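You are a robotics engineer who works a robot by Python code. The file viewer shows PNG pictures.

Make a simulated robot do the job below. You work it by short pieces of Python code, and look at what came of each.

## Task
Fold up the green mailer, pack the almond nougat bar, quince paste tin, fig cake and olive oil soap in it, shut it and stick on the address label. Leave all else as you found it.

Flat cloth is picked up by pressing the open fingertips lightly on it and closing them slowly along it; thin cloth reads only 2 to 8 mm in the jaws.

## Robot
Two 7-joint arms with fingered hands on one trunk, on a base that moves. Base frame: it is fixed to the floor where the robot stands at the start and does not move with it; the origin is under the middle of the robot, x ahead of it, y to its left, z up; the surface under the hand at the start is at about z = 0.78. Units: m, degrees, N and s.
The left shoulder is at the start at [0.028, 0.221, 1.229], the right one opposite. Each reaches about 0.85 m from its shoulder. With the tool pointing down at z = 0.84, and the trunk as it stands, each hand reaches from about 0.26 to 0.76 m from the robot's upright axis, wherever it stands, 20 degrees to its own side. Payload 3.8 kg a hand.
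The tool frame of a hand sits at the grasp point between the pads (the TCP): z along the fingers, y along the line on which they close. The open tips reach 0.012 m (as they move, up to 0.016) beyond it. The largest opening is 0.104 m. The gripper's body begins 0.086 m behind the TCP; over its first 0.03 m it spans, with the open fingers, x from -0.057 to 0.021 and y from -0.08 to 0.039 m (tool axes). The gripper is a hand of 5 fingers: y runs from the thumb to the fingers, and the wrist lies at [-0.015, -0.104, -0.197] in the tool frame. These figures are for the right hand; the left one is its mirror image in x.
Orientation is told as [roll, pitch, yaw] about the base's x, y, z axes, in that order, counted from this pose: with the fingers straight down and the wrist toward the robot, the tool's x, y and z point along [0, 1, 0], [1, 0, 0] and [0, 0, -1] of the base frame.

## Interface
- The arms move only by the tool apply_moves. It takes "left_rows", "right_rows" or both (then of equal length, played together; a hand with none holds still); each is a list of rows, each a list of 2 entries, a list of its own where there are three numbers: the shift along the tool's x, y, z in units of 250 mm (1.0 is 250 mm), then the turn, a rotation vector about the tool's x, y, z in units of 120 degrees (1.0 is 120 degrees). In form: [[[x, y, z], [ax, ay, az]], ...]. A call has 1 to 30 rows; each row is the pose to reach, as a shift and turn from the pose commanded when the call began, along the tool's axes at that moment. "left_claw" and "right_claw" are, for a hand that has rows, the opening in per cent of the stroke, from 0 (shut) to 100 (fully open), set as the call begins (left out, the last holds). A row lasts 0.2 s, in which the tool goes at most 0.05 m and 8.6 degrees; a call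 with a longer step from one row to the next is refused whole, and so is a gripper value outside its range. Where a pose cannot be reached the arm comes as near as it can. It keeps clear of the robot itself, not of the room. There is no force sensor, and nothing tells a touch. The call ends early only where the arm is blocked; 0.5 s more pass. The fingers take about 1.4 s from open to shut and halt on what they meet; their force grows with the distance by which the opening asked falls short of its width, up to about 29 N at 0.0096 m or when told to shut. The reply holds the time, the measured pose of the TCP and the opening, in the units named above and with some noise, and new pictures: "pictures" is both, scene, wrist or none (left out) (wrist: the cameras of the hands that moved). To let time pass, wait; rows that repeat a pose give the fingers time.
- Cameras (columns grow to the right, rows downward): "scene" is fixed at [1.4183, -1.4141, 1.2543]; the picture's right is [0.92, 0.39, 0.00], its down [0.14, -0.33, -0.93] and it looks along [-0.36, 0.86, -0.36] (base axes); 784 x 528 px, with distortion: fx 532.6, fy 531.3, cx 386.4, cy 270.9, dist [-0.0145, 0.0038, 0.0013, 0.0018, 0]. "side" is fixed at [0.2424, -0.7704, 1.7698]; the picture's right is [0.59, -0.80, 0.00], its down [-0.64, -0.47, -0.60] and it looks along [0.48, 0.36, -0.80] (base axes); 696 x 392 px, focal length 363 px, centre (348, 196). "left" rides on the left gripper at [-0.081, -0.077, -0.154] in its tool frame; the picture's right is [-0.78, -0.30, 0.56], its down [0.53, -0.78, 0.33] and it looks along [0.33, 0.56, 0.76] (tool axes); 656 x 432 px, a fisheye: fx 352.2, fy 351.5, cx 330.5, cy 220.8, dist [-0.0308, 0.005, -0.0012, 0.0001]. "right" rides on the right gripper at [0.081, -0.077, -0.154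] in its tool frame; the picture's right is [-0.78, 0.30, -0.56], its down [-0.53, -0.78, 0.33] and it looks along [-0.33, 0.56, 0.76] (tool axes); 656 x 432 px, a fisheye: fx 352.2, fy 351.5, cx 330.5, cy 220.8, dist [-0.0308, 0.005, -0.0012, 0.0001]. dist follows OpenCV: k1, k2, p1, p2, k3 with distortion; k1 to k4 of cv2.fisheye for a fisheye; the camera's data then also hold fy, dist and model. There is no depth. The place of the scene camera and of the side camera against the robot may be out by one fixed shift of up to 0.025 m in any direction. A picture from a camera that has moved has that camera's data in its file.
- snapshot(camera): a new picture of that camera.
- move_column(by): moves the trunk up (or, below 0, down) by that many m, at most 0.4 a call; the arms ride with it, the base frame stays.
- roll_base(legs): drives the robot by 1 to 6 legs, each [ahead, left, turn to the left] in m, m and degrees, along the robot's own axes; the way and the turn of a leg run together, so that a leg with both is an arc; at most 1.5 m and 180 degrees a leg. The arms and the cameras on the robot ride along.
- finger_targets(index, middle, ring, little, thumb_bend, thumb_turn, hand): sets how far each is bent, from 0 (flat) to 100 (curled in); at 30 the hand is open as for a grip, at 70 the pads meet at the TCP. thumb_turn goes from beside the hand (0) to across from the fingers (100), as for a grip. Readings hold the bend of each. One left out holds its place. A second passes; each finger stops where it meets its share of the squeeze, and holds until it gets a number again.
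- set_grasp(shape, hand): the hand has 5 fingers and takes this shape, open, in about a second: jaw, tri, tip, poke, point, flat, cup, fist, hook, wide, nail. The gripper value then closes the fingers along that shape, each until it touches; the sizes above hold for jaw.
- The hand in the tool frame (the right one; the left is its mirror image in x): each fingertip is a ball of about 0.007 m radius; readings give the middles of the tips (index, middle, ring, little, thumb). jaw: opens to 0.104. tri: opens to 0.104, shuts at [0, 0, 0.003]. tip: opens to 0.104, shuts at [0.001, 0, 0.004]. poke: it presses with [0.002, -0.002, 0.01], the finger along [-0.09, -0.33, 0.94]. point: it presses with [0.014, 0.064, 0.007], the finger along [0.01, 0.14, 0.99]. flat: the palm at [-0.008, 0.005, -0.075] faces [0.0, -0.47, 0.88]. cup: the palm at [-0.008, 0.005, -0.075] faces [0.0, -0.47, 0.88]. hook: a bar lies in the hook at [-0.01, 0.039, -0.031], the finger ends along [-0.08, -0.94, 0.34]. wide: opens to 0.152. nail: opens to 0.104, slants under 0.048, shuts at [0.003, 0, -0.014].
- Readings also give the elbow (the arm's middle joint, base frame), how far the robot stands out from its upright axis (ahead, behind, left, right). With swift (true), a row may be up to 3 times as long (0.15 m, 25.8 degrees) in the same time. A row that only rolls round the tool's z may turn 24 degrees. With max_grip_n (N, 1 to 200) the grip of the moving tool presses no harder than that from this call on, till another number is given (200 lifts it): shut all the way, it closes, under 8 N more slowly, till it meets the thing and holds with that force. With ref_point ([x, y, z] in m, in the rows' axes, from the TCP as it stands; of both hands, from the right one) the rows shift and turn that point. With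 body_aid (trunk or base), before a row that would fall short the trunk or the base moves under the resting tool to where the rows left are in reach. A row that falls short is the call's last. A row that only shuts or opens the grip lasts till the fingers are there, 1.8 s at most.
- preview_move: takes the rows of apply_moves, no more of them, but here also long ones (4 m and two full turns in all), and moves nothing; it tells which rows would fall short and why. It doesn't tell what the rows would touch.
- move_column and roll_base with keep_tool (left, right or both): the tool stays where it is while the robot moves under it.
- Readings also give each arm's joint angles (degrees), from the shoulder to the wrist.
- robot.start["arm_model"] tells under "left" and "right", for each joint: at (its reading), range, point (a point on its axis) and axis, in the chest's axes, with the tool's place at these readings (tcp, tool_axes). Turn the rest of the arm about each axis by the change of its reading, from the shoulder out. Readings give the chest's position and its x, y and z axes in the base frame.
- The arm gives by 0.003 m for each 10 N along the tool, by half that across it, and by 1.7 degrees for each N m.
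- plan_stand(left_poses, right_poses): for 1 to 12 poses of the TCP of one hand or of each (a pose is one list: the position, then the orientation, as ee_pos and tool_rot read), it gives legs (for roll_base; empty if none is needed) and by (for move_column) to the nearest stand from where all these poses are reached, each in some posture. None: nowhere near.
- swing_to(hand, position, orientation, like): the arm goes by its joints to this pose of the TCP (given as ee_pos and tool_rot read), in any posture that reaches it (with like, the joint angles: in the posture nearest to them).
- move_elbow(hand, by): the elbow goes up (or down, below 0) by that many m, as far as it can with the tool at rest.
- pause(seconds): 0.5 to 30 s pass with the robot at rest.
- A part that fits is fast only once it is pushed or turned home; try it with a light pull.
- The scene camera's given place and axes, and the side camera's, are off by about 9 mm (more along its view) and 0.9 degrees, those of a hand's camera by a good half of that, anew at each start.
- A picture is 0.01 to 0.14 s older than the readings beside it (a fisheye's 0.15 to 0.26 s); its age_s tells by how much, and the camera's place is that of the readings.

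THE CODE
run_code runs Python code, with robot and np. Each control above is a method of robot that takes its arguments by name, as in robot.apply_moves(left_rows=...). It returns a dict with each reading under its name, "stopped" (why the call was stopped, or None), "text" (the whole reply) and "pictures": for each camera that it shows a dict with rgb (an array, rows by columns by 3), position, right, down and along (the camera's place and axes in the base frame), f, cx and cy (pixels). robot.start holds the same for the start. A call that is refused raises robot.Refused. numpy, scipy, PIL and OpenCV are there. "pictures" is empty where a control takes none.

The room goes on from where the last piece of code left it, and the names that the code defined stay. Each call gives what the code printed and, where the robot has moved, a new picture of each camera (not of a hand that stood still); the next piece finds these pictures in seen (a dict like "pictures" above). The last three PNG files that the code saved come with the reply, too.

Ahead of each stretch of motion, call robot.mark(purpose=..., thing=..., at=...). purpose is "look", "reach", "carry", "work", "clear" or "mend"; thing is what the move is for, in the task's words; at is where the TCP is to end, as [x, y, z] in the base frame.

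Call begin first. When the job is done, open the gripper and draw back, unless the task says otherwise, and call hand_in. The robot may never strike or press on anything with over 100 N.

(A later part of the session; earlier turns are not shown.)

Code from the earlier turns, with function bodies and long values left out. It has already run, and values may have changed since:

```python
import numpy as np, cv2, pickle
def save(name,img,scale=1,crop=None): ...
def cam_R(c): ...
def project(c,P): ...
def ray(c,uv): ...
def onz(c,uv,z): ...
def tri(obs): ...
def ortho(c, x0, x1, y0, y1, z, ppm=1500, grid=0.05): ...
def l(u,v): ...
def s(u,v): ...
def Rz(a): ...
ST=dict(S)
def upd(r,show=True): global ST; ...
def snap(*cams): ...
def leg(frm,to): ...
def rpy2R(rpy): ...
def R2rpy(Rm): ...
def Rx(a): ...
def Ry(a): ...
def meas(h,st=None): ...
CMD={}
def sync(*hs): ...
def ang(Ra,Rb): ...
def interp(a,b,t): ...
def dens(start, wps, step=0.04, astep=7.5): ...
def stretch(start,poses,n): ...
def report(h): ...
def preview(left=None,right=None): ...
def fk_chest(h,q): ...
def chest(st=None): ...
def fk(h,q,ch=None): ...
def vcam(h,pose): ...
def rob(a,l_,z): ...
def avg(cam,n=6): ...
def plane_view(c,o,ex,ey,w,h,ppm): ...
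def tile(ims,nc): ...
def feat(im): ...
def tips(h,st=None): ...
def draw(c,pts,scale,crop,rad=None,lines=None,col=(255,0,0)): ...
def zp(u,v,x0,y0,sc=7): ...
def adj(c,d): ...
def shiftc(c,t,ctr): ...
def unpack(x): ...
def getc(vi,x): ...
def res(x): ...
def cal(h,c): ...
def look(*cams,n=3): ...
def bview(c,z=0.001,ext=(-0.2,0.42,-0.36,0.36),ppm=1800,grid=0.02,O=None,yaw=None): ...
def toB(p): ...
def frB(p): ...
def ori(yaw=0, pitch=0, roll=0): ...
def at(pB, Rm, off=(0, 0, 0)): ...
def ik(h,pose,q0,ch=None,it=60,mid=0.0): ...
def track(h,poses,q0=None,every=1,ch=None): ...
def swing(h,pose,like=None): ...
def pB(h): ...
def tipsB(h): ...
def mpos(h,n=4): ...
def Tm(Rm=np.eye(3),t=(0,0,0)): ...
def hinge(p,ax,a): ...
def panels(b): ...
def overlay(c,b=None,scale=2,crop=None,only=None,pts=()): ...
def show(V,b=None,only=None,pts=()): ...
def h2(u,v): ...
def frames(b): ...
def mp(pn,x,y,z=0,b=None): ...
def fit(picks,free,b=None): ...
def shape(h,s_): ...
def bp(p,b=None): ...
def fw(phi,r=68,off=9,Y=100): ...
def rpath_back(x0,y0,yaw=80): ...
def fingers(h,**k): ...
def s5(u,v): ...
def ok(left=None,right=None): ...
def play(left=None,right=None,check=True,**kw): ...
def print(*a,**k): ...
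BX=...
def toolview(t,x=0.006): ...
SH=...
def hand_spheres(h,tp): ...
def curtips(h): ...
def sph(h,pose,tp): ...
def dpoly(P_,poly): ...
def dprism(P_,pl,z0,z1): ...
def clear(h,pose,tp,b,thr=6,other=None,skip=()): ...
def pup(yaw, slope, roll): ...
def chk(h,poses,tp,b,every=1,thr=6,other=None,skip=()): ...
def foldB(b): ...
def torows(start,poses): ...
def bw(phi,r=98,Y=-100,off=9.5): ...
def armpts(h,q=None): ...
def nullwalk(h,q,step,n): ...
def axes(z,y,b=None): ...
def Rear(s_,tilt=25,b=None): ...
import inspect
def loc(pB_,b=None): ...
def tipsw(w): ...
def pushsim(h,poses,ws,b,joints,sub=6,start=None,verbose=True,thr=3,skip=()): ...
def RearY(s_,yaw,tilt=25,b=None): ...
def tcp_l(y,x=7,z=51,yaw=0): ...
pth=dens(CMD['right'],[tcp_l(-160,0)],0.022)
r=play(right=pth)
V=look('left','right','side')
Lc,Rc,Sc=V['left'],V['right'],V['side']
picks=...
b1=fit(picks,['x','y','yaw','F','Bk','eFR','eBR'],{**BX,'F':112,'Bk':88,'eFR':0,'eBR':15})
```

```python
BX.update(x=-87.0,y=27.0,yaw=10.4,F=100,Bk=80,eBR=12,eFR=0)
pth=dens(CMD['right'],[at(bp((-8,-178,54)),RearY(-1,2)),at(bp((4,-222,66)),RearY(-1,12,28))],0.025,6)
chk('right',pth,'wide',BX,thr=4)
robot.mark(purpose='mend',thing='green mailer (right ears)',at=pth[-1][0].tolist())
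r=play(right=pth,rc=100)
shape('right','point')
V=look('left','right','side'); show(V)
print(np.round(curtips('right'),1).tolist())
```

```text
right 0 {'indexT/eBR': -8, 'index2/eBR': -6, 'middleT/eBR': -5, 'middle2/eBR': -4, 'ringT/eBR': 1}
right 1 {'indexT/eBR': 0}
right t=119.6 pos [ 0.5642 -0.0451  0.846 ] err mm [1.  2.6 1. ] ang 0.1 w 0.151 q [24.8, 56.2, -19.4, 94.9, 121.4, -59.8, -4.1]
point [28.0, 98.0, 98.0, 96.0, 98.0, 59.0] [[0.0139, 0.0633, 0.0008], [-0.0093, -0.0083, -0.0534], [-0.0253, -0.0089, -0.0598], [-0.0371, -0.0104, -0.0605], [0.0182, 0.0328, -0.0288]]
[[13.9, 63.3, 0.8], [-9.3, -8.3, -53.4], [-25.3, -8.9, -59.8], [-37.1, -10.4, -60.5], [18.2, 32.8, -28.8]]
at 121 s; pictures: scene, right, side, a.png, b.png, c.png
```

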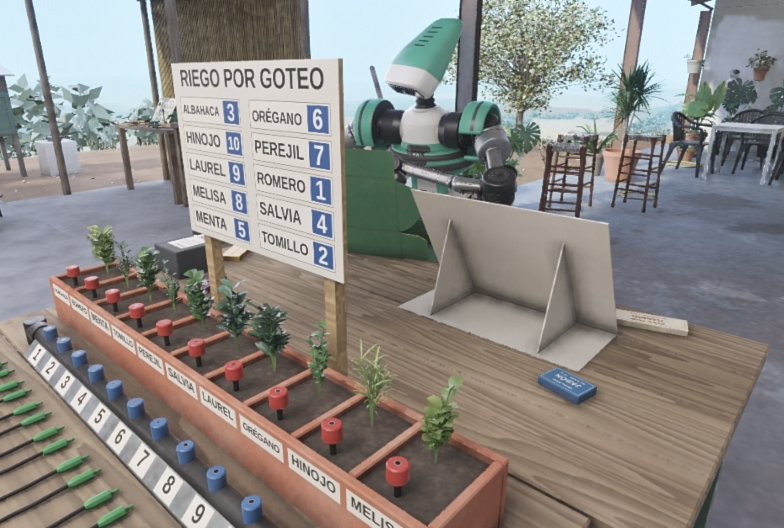

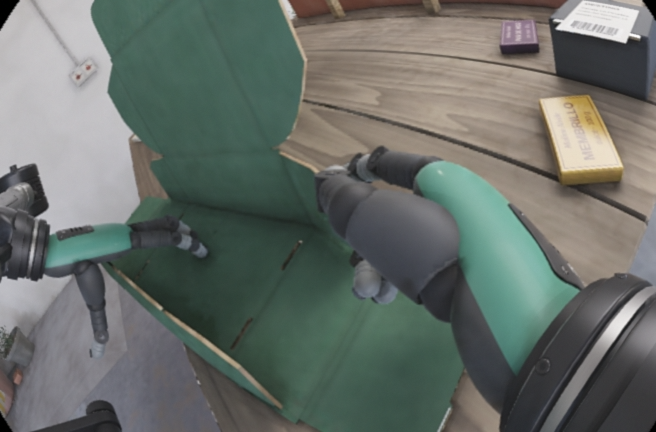

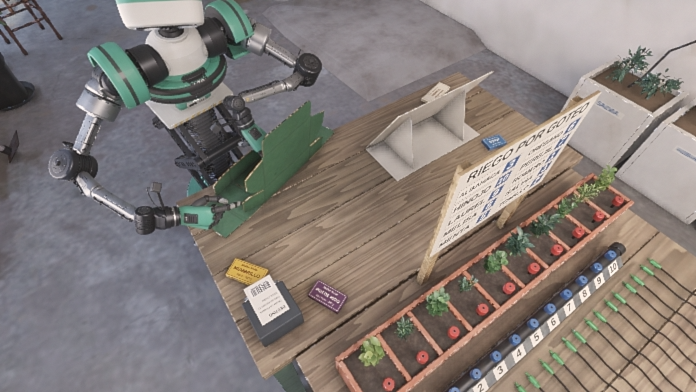

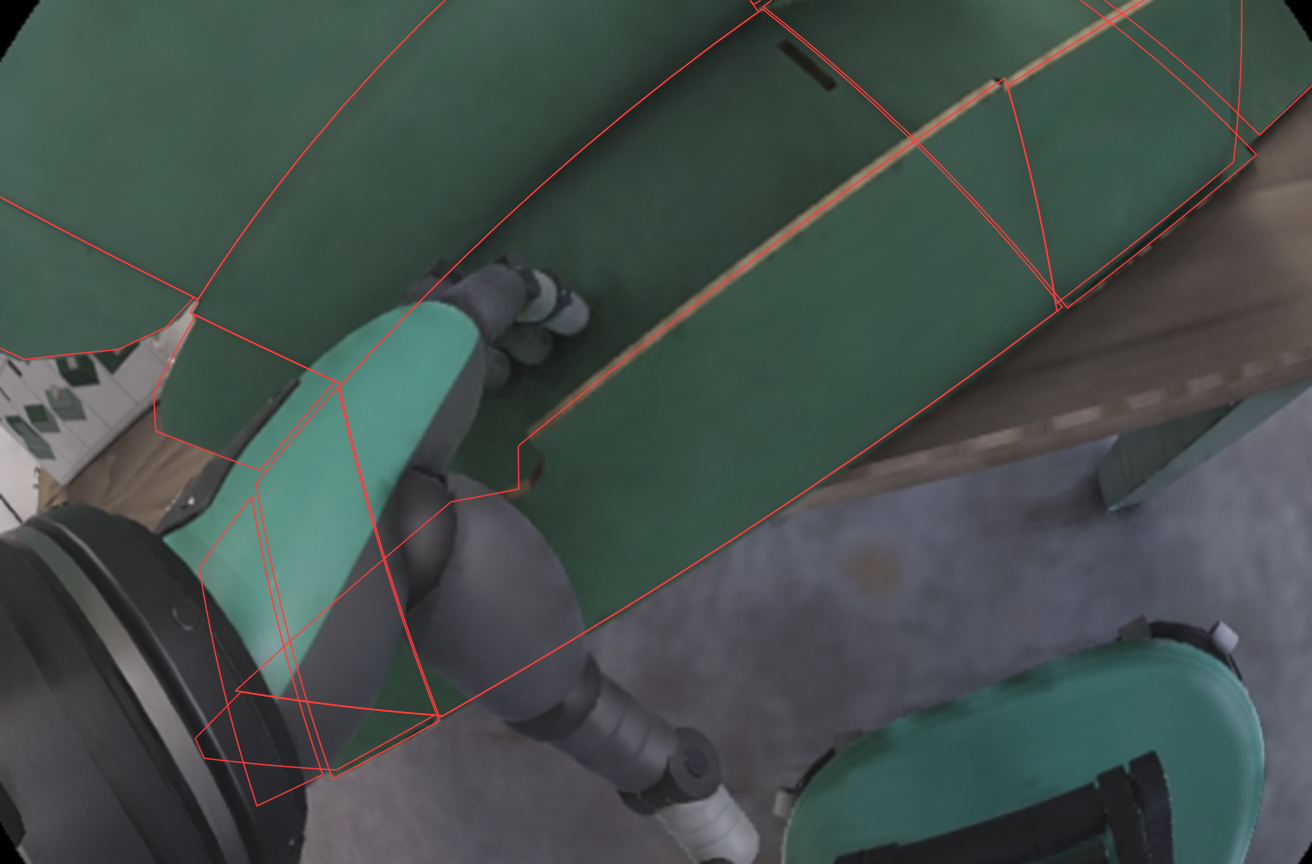

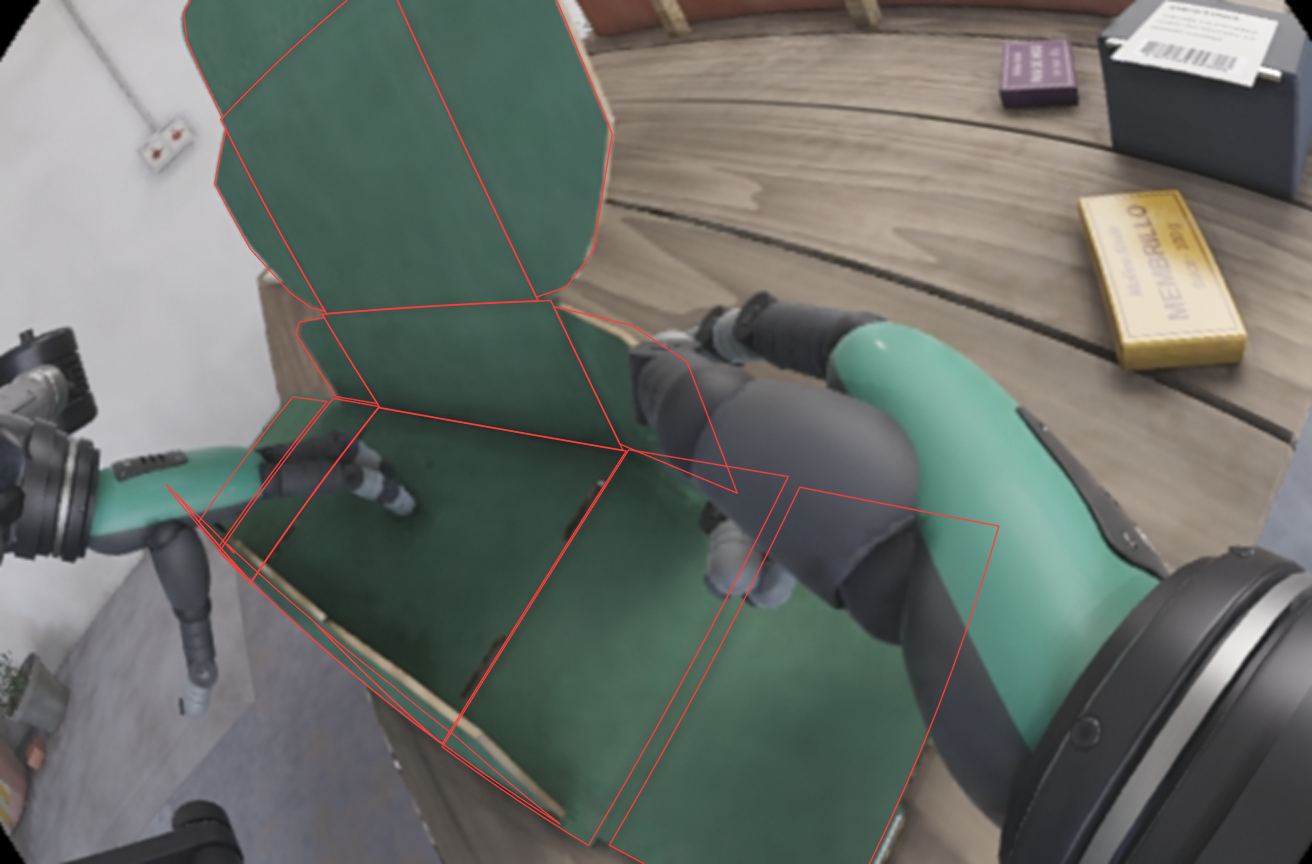

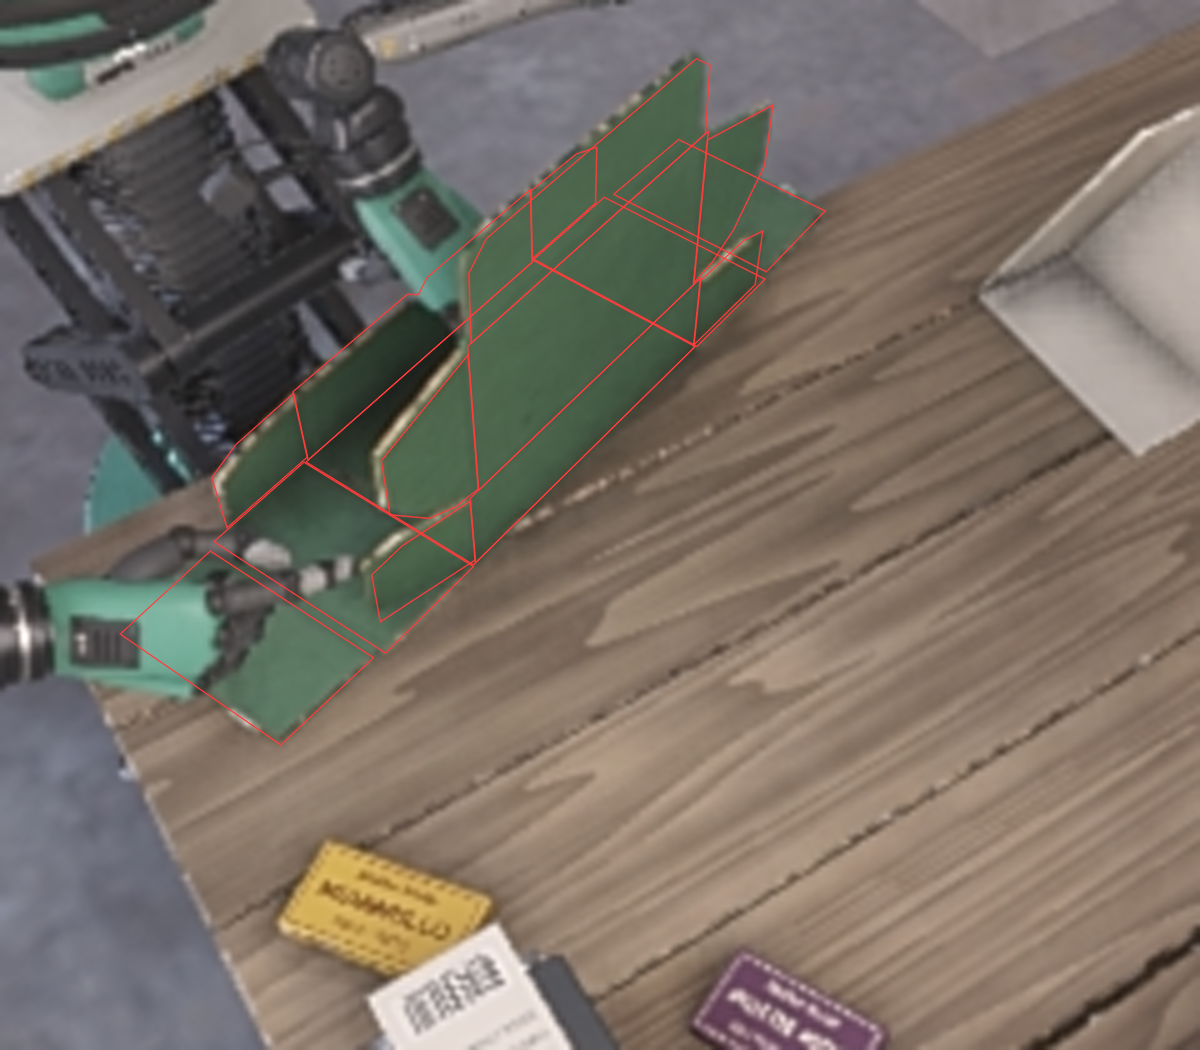

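```python
SH['point']=np.round(curtips('right'),1).tolist()
src=inspect.getsource(hand_spheres).replace("    else:\n        f=np.clip","    elif t[1]>20: mpj=np.array([16,-15,-47.]); ipj=np.array([18,8,-29.])\n    else:\n        f=np.clip")
exec(src)
IP=np.array([0.0139,0.0633,0.0008])
BX.update(F=100,eBR=18)
def pushsim(h,poses,ws,b,joints,sub=6,start=None,verbose=True,thr=3,skip=(),other=None):
    b=dict(b); a=start or CMD[h]; out=[]
    for i,ps in enumerate(poses):
        for s_ in np.arange(1,sub+1)/sub:
            p_=interp(a,ps,s_); tp=ws if isinstance(ws,str) else tipsw(ws[i]+(ws[i+1]-ws[i])*s_)
            n_,P_,r_=sph(h,p_,tp); who={}
            for j,pn in joints.items():
                for _ in range(60):
                    d=dpoly(P_,panels(b)[pn])-r_-1
                    if d.min()>=0: break
                    b[j]+=0.5
                who[j]=(round(b[j]),str(n_[d.argmin()]),int(d.min()),'z%d'%P_[d.argmin()][2])
        a=ps; out.append(dict(b))
        if verbose: print(i,who,clear(h,ps,tp,b,thr,other,skip=tuple(joints.values())+tuple(skip)))
    return out
def earpt(e,fb,s_,d=58,z=14,hx=78,off=8.5):
    # fb=+1 back ear, -1 front ear; s_=+1 left, -1 right
    e=np.radians(e); return (fb*(hx-d*np.sin(e)+off*np.cos(e)), s_*(120+d*np.cos(e)+off*np.sin(e)), z)
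def Rf(s_,yaw,lean=27,lx=0.1):
    return axes((lx,-s_*np.sin(np.radians(lean)),-np.cos(np.radians(lean))),(np.cos(np.radians(yaw)),-s_*np.sin(np.radians(yaw)),0))
Rb=Rf(-1,35,32,-0.15)
print(ang(Rb,CMD['right'][1]))
Rmid=interp((np.zeros(3),CMD['right'][1]),(np.zeros(3),Rb),0.6)[1]
p1=dens(CMD['right'],[at(bp((92,-218,48)),Rmid,IP),at(bp((97,-184,29)),Rb,IP)],0.04,8.2)
p2=[at(bp(earpt(e,1,-1,z=28,hx=84)),Rb,IP) for e in(10,32,55,78,100,118,133,143)]
bs=pushsim('right',p1+p2,'point',BX,{'eBR':'eBR'},thr=8,other=(CMD['left'],'wide'))
q=track('right',p1+p2,every=4)
Rc_=Rf(-1,40,27,0.1); Rd=Rf(-1,60,30,0.0)
p3=[at(bp(earpt(e,1,-1,z=28,hx=84)),Rb,IP) for e in(125,100)]+dens(p2[4],[at(bp((-5,-172,26)),Rb,IP),at(bp((-60,-216,20)),Rc_,IP),at(bp((-94,-208,16)),Rc_,IP),at(bp((-98,-182,14)),Rc_,IP)],0.045,8)
p4=[at(bp(earpt(e,-1,-1)),interp((np.zeros(3),Rc_),(np.zeros(3),Rd),t)[1],IP) for e,t in zip((2,18,38,60,82,103,120,133,142),(0,0,.1,.25,.45,.65,.8,.92,1))]
bs2=pushsim('right',p3+p4,'point',{**BX,'eBR':99,'F':95},{'eFR':'eFR'},start=p2[-1],thr=8,other=(CMD['left'],'wide'))
q=track('right',p3+p4,q,every=4)
```

```text
34.62504664184208
0 {'eBR': (18, 'indexT', 7, 'z68')} {}
1 {'eBR': (18, 'indexT', 18, 'z58')} {}
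2 {'eBR': (18, 'indexT', 29, 'z48')} {}
3 {'eBR': (18, 'indexT', 25, 'z38')} {}
4 {'eBR': (18, 'thumbT', 12, 'z51')} {}
5 {'eBR': (18, 'thumbT', 6, 'z50')} {}
6 {'eBR': (32, 'indexT', 0, 'z28')} {}
7 {'eBR': (54, 'indexT', 0, 'z28')} {}
8 {'eBR': (78, 'indexT', 0, 'z28')} {}
9 {'eBR': (100, 'indexT', 0, 'z28')} {}
10 {'eBR': (119, 'indexT', 0, 'z28')} {}
11 {'eBR': (134, 'indexT', 0, 'z28')} {}
12 {'eBR': (144, 'indexT', 0, 'z28')} {}
0 [ 30  54 -22  90 117 -63  -9] err 0.0000 elbow [-379. -449.  159.] wrist [ -54. -400.  147.]
4 [ 40  48 -30  86 102 -64 -25] err 0.0000 elbow [-342. -428.  155.] wrist [ -20. -357.  154.]
8 [ 26  58 -27 106 101 -54 -18] err 0.0000 elbow [-396. -460.  167.] wrist [ -95. -326.  153.]
12 [ 32  51 -34 109  90 -51  -7] err 0.0000 elbow [-373. -437.  147.] wrist [ -93. -263.  153.]
0 {'eFR': (0, 'thumb1', 29, 'z75')} {'index2/eBR': -9, 'index1/eBR': -1, 'thumbT/eBR': 5}
1 {'eFR': (0, 'thumb1', 24, 'z67')} {'indexT/eBR': -1, 'index2/eBR': 4}
2 {'eFR': (0, 'thumb1', 12, 'z56')} {}
3 {'eFR': (0, 'thumb2', 18, 'z47')} {}
4 {'eFR': (0, 'thumb2', 19, 'z41')} {}
5 {'eFR': (0, 'thumbT', 23, 'z41')} {}
6 {'eFR': (0, 'indexT', 17, 'z20')} {}
7 {'eFR': (0, 'indexT', 11, 'z16')} {'indexT/table': 8}
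8 {'eFR': (0, 'indexT', 11, 'z14')} {'indexT/table': 6, 'ring2/table': 7, 'ring1/table': 7}
9 {'eFR': (2, 'indexT', 0, 'z14')} {'indexT/sR': 4, 'indexT/table': 6, 'ring2/table': 7, 'ring1/table': 7}
10 {'eFR': (18, 'indexT', 0, 'z14')} {'indexT/sR': 4, 'ring2/iR': 5, 'ring1/iR': 5, 'indexT/table': 6, 'ring2/table': 7, 'ring1/table': 7}
11 {'eFR': (38, 'indexT', 0, 'z14')} {'indexT/sR': 4, 'ring2/iR': 4, 'ring1/iR': 4, 'ring2/table': 6, 'indexT/table': 6, 'ring1/table': 6}
12 {'eFR': (60, 'indexT', 0, 'z14')} {'indexT/sR': 4, 'ring2/iR': 4, 'ring1/iR': 4, 'ring2/table': 6, 'indexT/table': 6, 'ring1/table': 6}
13 {'eFR': (82, 'indexT', 0, 'z14')} {'ring2/sR': 4, 'indexT/sR': 4, 'ring1/sR': 4, 'ring2/table': 6, 'indexT/table': 6, 'ring1/table': 6, 'thumb2/sR': 8, 'ring2/iR': 8}
14 {'eFR': (104, 'indexT', 0, 'z14')} {'ring2/sR': 3, 'ring1/sR': 3, 'indexT/base': 4, 'ring2/table': 5, 'ring1/table': 5, 'indexT/sR': 6, 'indexT/table': 6, 'thumb2/sR': 7}
15 {'eFR': (120, 'indexT', 0, 'z14')} {'ring2/sR': 3, 'ring1/sR': 3, 'indexT/base': 4, 'ring2/table': 5, 'ring1/table': 5, 'thumb2/sR': 6, 'indexT/table': 6}
16 {'eFR': (134, 'indexT', 0, 'z14')} {'ring2/sR': 3, 'ring1/sR': 3, 'indexT/base': 4, 'ring2/table': 5, 'ring1/table': 5, 'thumb2/sR': 6, 'indexT/table': 6, 'thumb2/table': 8}
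17 {'eFR': (142, 'indexT', 0, 'z14')} {'ring2/sR': 3, 'ring1/sR': 3, 'indexT/base': 4, 'thumb2/F': 4, 'thumb2/sR': 5, 'ring2/table': 5, 'ring1/table': 5, 'indexT/table': 6, 'thumb2/table': 7}
0 [ 29  54 -32 110  93 -51 -10] err 0.0000 elbow [-384. -448.  155.] wrist [-101. -280.  153.]
4 [  3  71 -13 112 116 -44 -36] err 0.0002 elbow [-449. -495.  219.] wrist [-150. -380.  145.]
8 [-44  67  23 125 122 -35 -58] err 0.0000 elbow [-535. -494.  240.] wrist [-246. -387.  122.]
12 [  5  73 -21 115 125 -33 -56] err 0.0000 elbow [-447. -498.  227.] wrist [-169. -358.  118.]
16 [ 21  60 -33 110 114 -45 -55] err 0.0003 elbow [-414. -465.  168.] wrist [-132. -305.  109.]
17 [ 21  59 -33 111 114 -46 -56] err 0.0001 elbow [-413. -464.  166.] wrist [-133. -300.  108.]
at 121 s; pictures: none, as the robot has not moved
```

```python
robot.mark(purpose='work',thing='green mailer (fold back right ear in)',at=p2[-1][0].tolist())
r=play(right=p1+p2)
BX.update(eBR=140,Bk=74)
V=look('left','right','side'); show(V)
print(np.round(loc(tipsB('right')),1).tolist())
```

```text
right t=124.3 pos [ 0.6645 -0.0307  0.7916] err mm [-0.4  3.5  0.9] ang 0.2 w 0.0959 q [31.6, 51.8, -34.6, 109.6, 90.4, -51.0, -7.1]
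[[35.6, -79.3, 28.7], [-1.3, -159.0, 55.7], [4.9, -174.0, 50.6], [10.6, -186.4, 48.0], [12.8, -107.2, 50.1]]
at 124 s; pictures: scene, right, side, a.png, b.png, c.png
```

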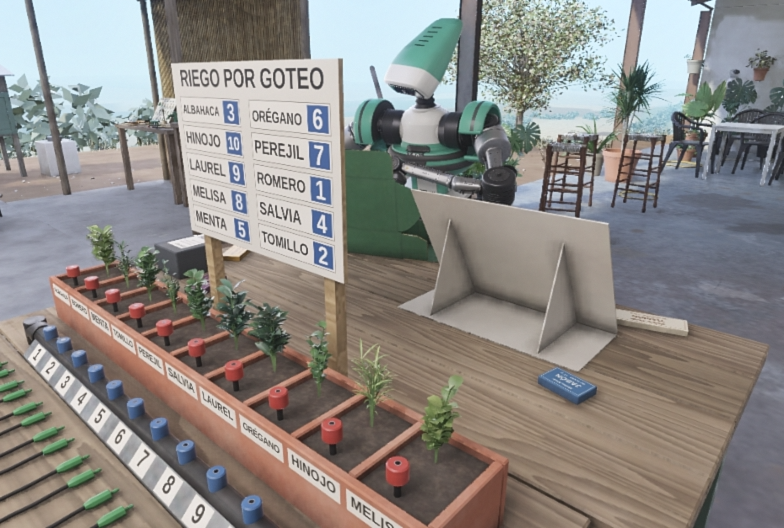

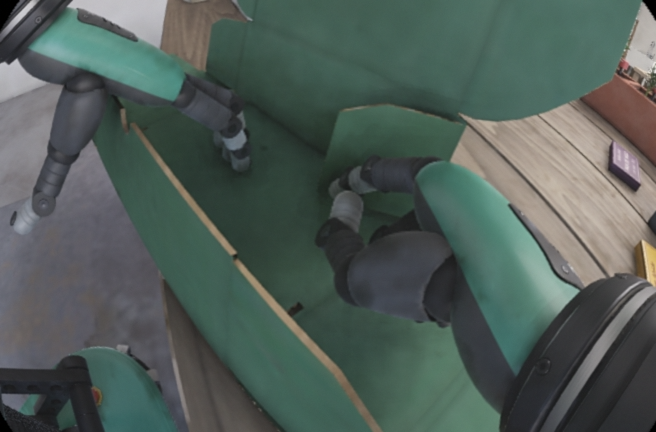

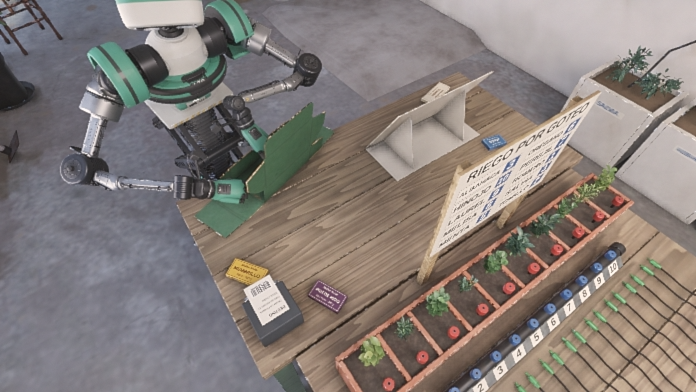

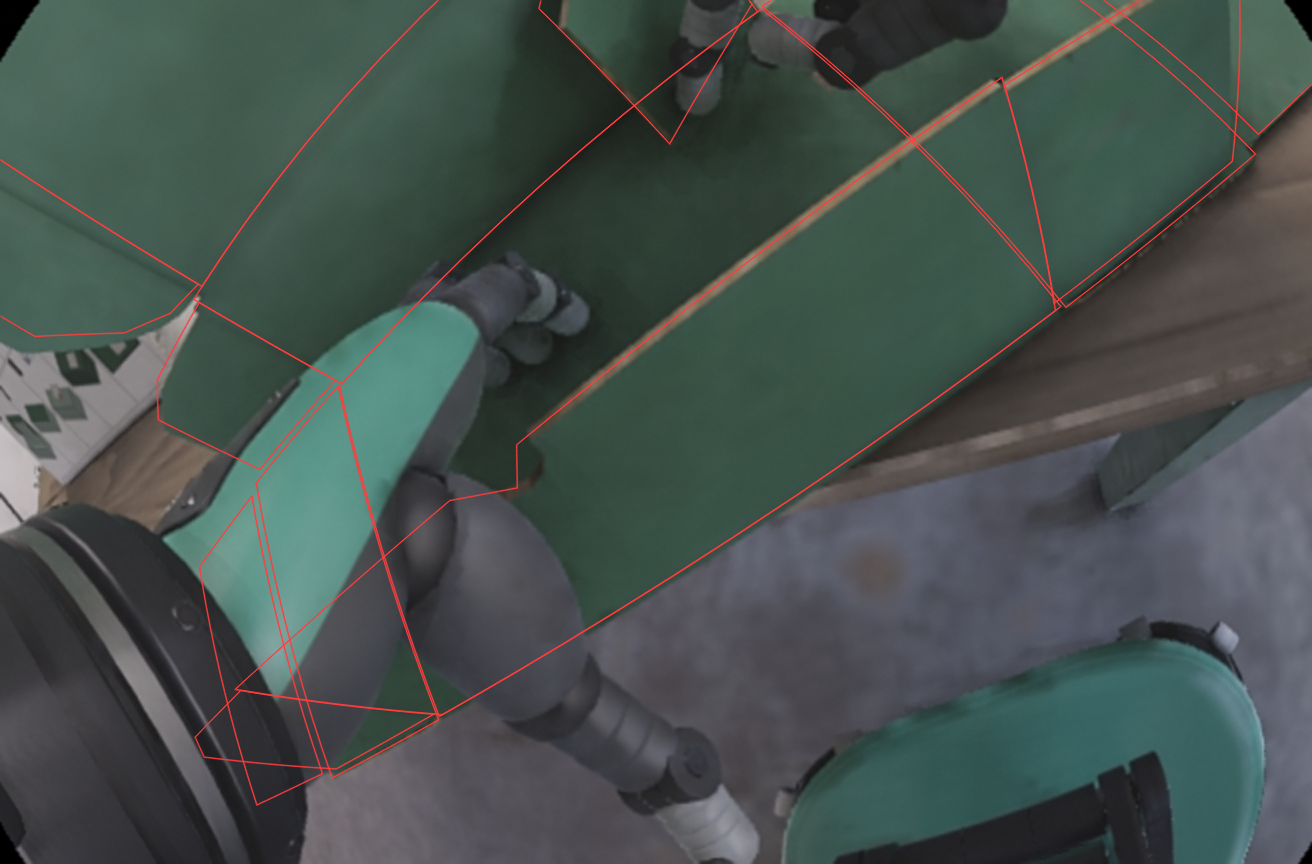

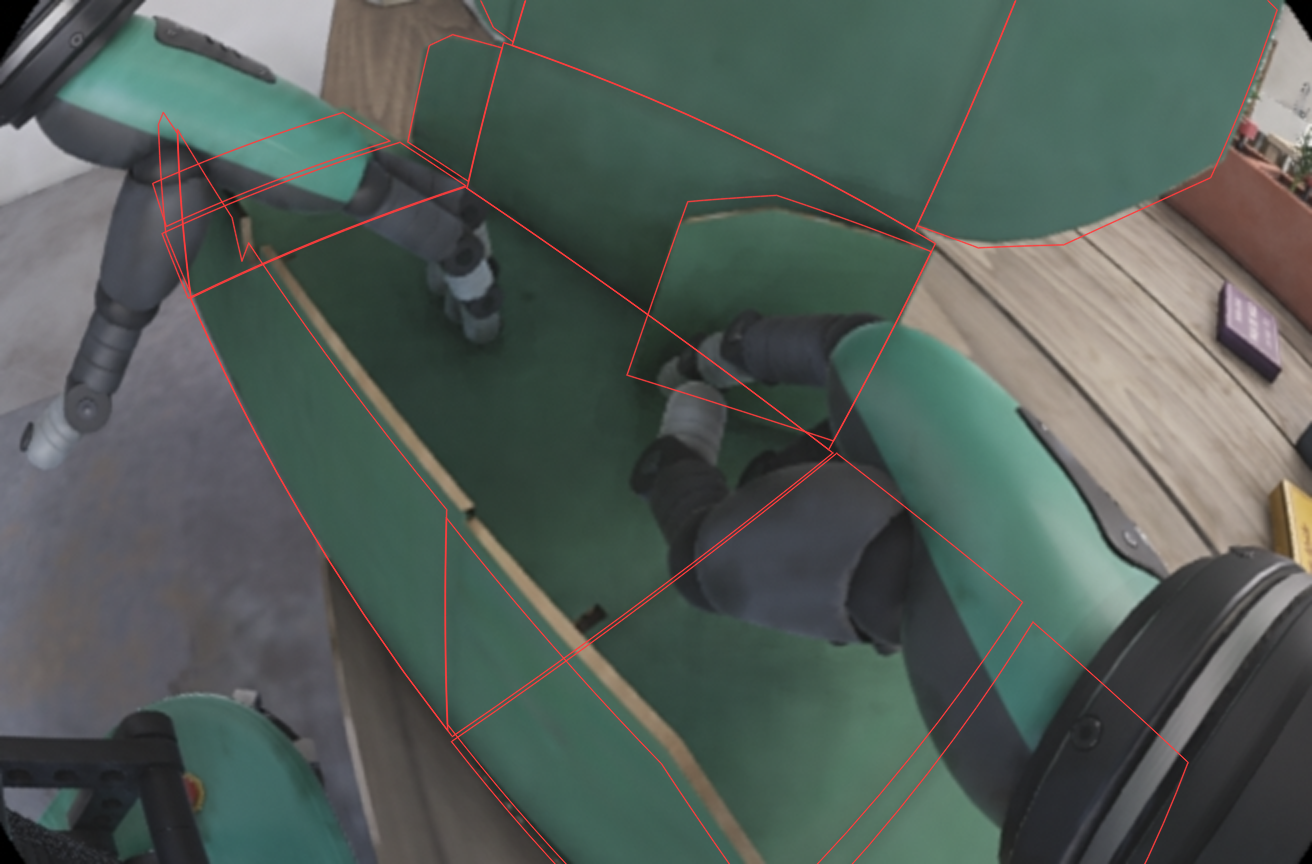

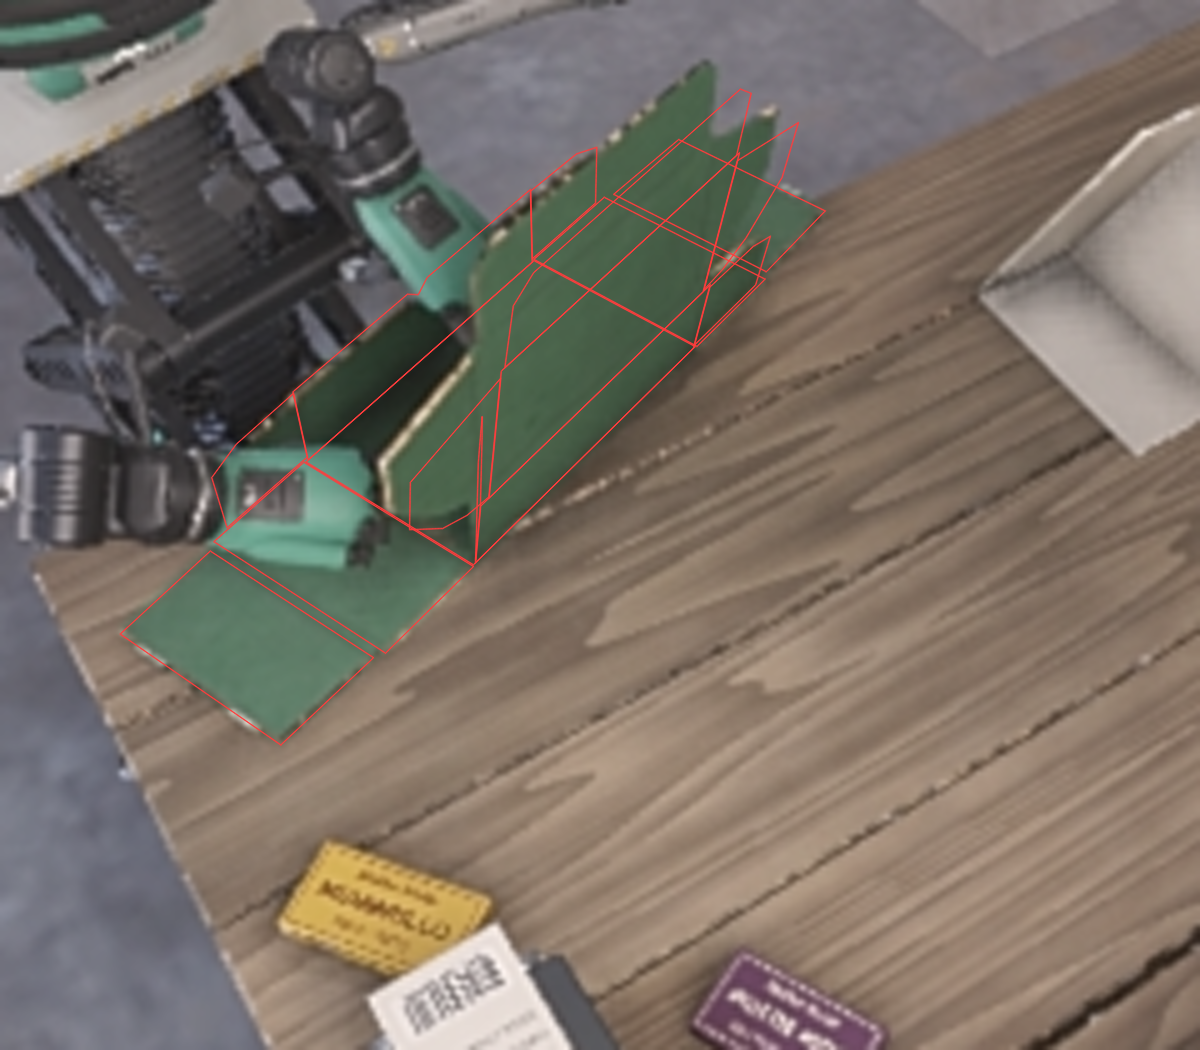

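```python
BX.update(Bk=79,eBR=98)
Rc_=Rf(-1,56,20,0.03); Rd=Rf(-1,66,21,0.0)
iR=lambda A,B,t: interp((np.zeros(3),A),(np.zeros(3),B),t)[1]
p3=dens(CMD['right'],[at(bp((22,-104,28)),Rb,IP),at(bp((-2,-160,26)),iR(Rb,Rc_,0.35),IP),at(bp((-52,-213,21)),iR(Rb,Rc_,0.8),IP),at(bp((-92,-212,16)),Rc_,IP),at(bp((-99,-184,14)),Rc_,IP)],0.046,8)
p4=[at(bp(earpt(e,-1,-1,hx=76)),iR(Rc_,Rd,t),IP) for e,t in zip((2,18,38,60,82,103,120,133,141),(0,0,.1,.25,.45,.65,.8,.92,1))]
bs2=pushsim('right',p3+p4,'point',{**BX,'F':96},{'eFR':'eFR'},thr=5,other=(CMD['left'],'wide'))
q=track('right',p3+p4,every=4)
```

```text
0 {'eFR': (0, 'thumb1', 18, 'z71')} {'index2/eBR': -7, 'indexT/eBR': -1}
1 {'eFR': (0, 'thumb1', 10, 'z54')} {}
2 {'eFR': (0, 'thumb2', 18, 'z46')} {}
3 {'eFR': (0, 'thumb2', 22, 'z42')} {}
4 {'eFR': (0, 'indexT', 21, 'z21')} {}
5 {'eFR': (0, 'indexT', 13, 'z16')} {}
6 {'eFR': (0, 'indexT', 12, 'z14')} {}
7 {'eFR': (4, 'indexT', 0, 'z14')} {'indexT/sR': 4}
8 {'eFR': (20, 'indexT', 0, 'z14')} {'indexT/sR': 4}
9 {'eFR': (40, 'indexT', 0, 'z14')} {'indexT/sR': 4}
10 {'eFR': (61, 'indexT', 0, 'z14')} {'indexT/sR': 4}
11 {'eFR': (82, 'indexT', 0, 'z14')} {'indexT/sR': 4}
12 {'eFR': (103, 'indexT', 0, 'z14')} {'indexT/base': 4}
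13 {'eFR': (120, 'indexT', 0, 'z14')} {'indexT/base': 4}
14 {'eFR': (132, 'indexT', 0, 'z14')} {'indexT/base': 4}
15 {'eFR': (140, 'indexT', 0, 'z14')} {'indexT/base': 4}
0 [ 27  57 -31 111  96 -50 -11] err 0.0000 elbow [-393. -457.  163.] wrist [-108. -292.  153.]
4 [  1  73  -9 108 122 -53 -60] err 0.0001 elbow [-452. -499.  228.] wrist [-144. -414.  150.]
8 [  2  77 -15 114 124 -45 -64] err 0.0000 elbow [-448. -505.  246.] wrist [-160. -382.  145.]
12 [ 27  58 -31 107 106 -56 -54] err 0.0000 elbow [-395. -461.  168.] wrist [-101. -316.  142.]
15 [ 27  56 -34 110 103 -55 -53] err 0.0001 elbow [-392. -455.  160.] wrist [-110. -286.  140.]
at 124 s; pictures: none, as the robot has not moved
```

```python
robot.mark(purpose='work',thing='green mailer (fold front right ear in)',at=p4[-1][0].tolist())
r=play(right=p3+p4)
BX.update(eFR=140,F=93)
V=look('left','right','side'); show(V)
print(np.round(loc(tipsB('right')),1).tolist())
```

```text
right t=128.1 pos [0.6419 0.0091 0.7713] err mm [-1.5  1.8  0.2] ang 0.3 w 0.0959 q [24.5, 54.2, -29.6, 110.4, 101.0, -57.6, -52.1]
[[-34.2, -81.7, 15.4], [-44.3, -169.9, 42.9], [-30.9, -180.4, 43.7], [-20.0, -188.6, 46.0], [-52.5, -117.9, 30.9]]
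at 128 s; pictures: scene, right, side, a.png, b.png, c.png
```

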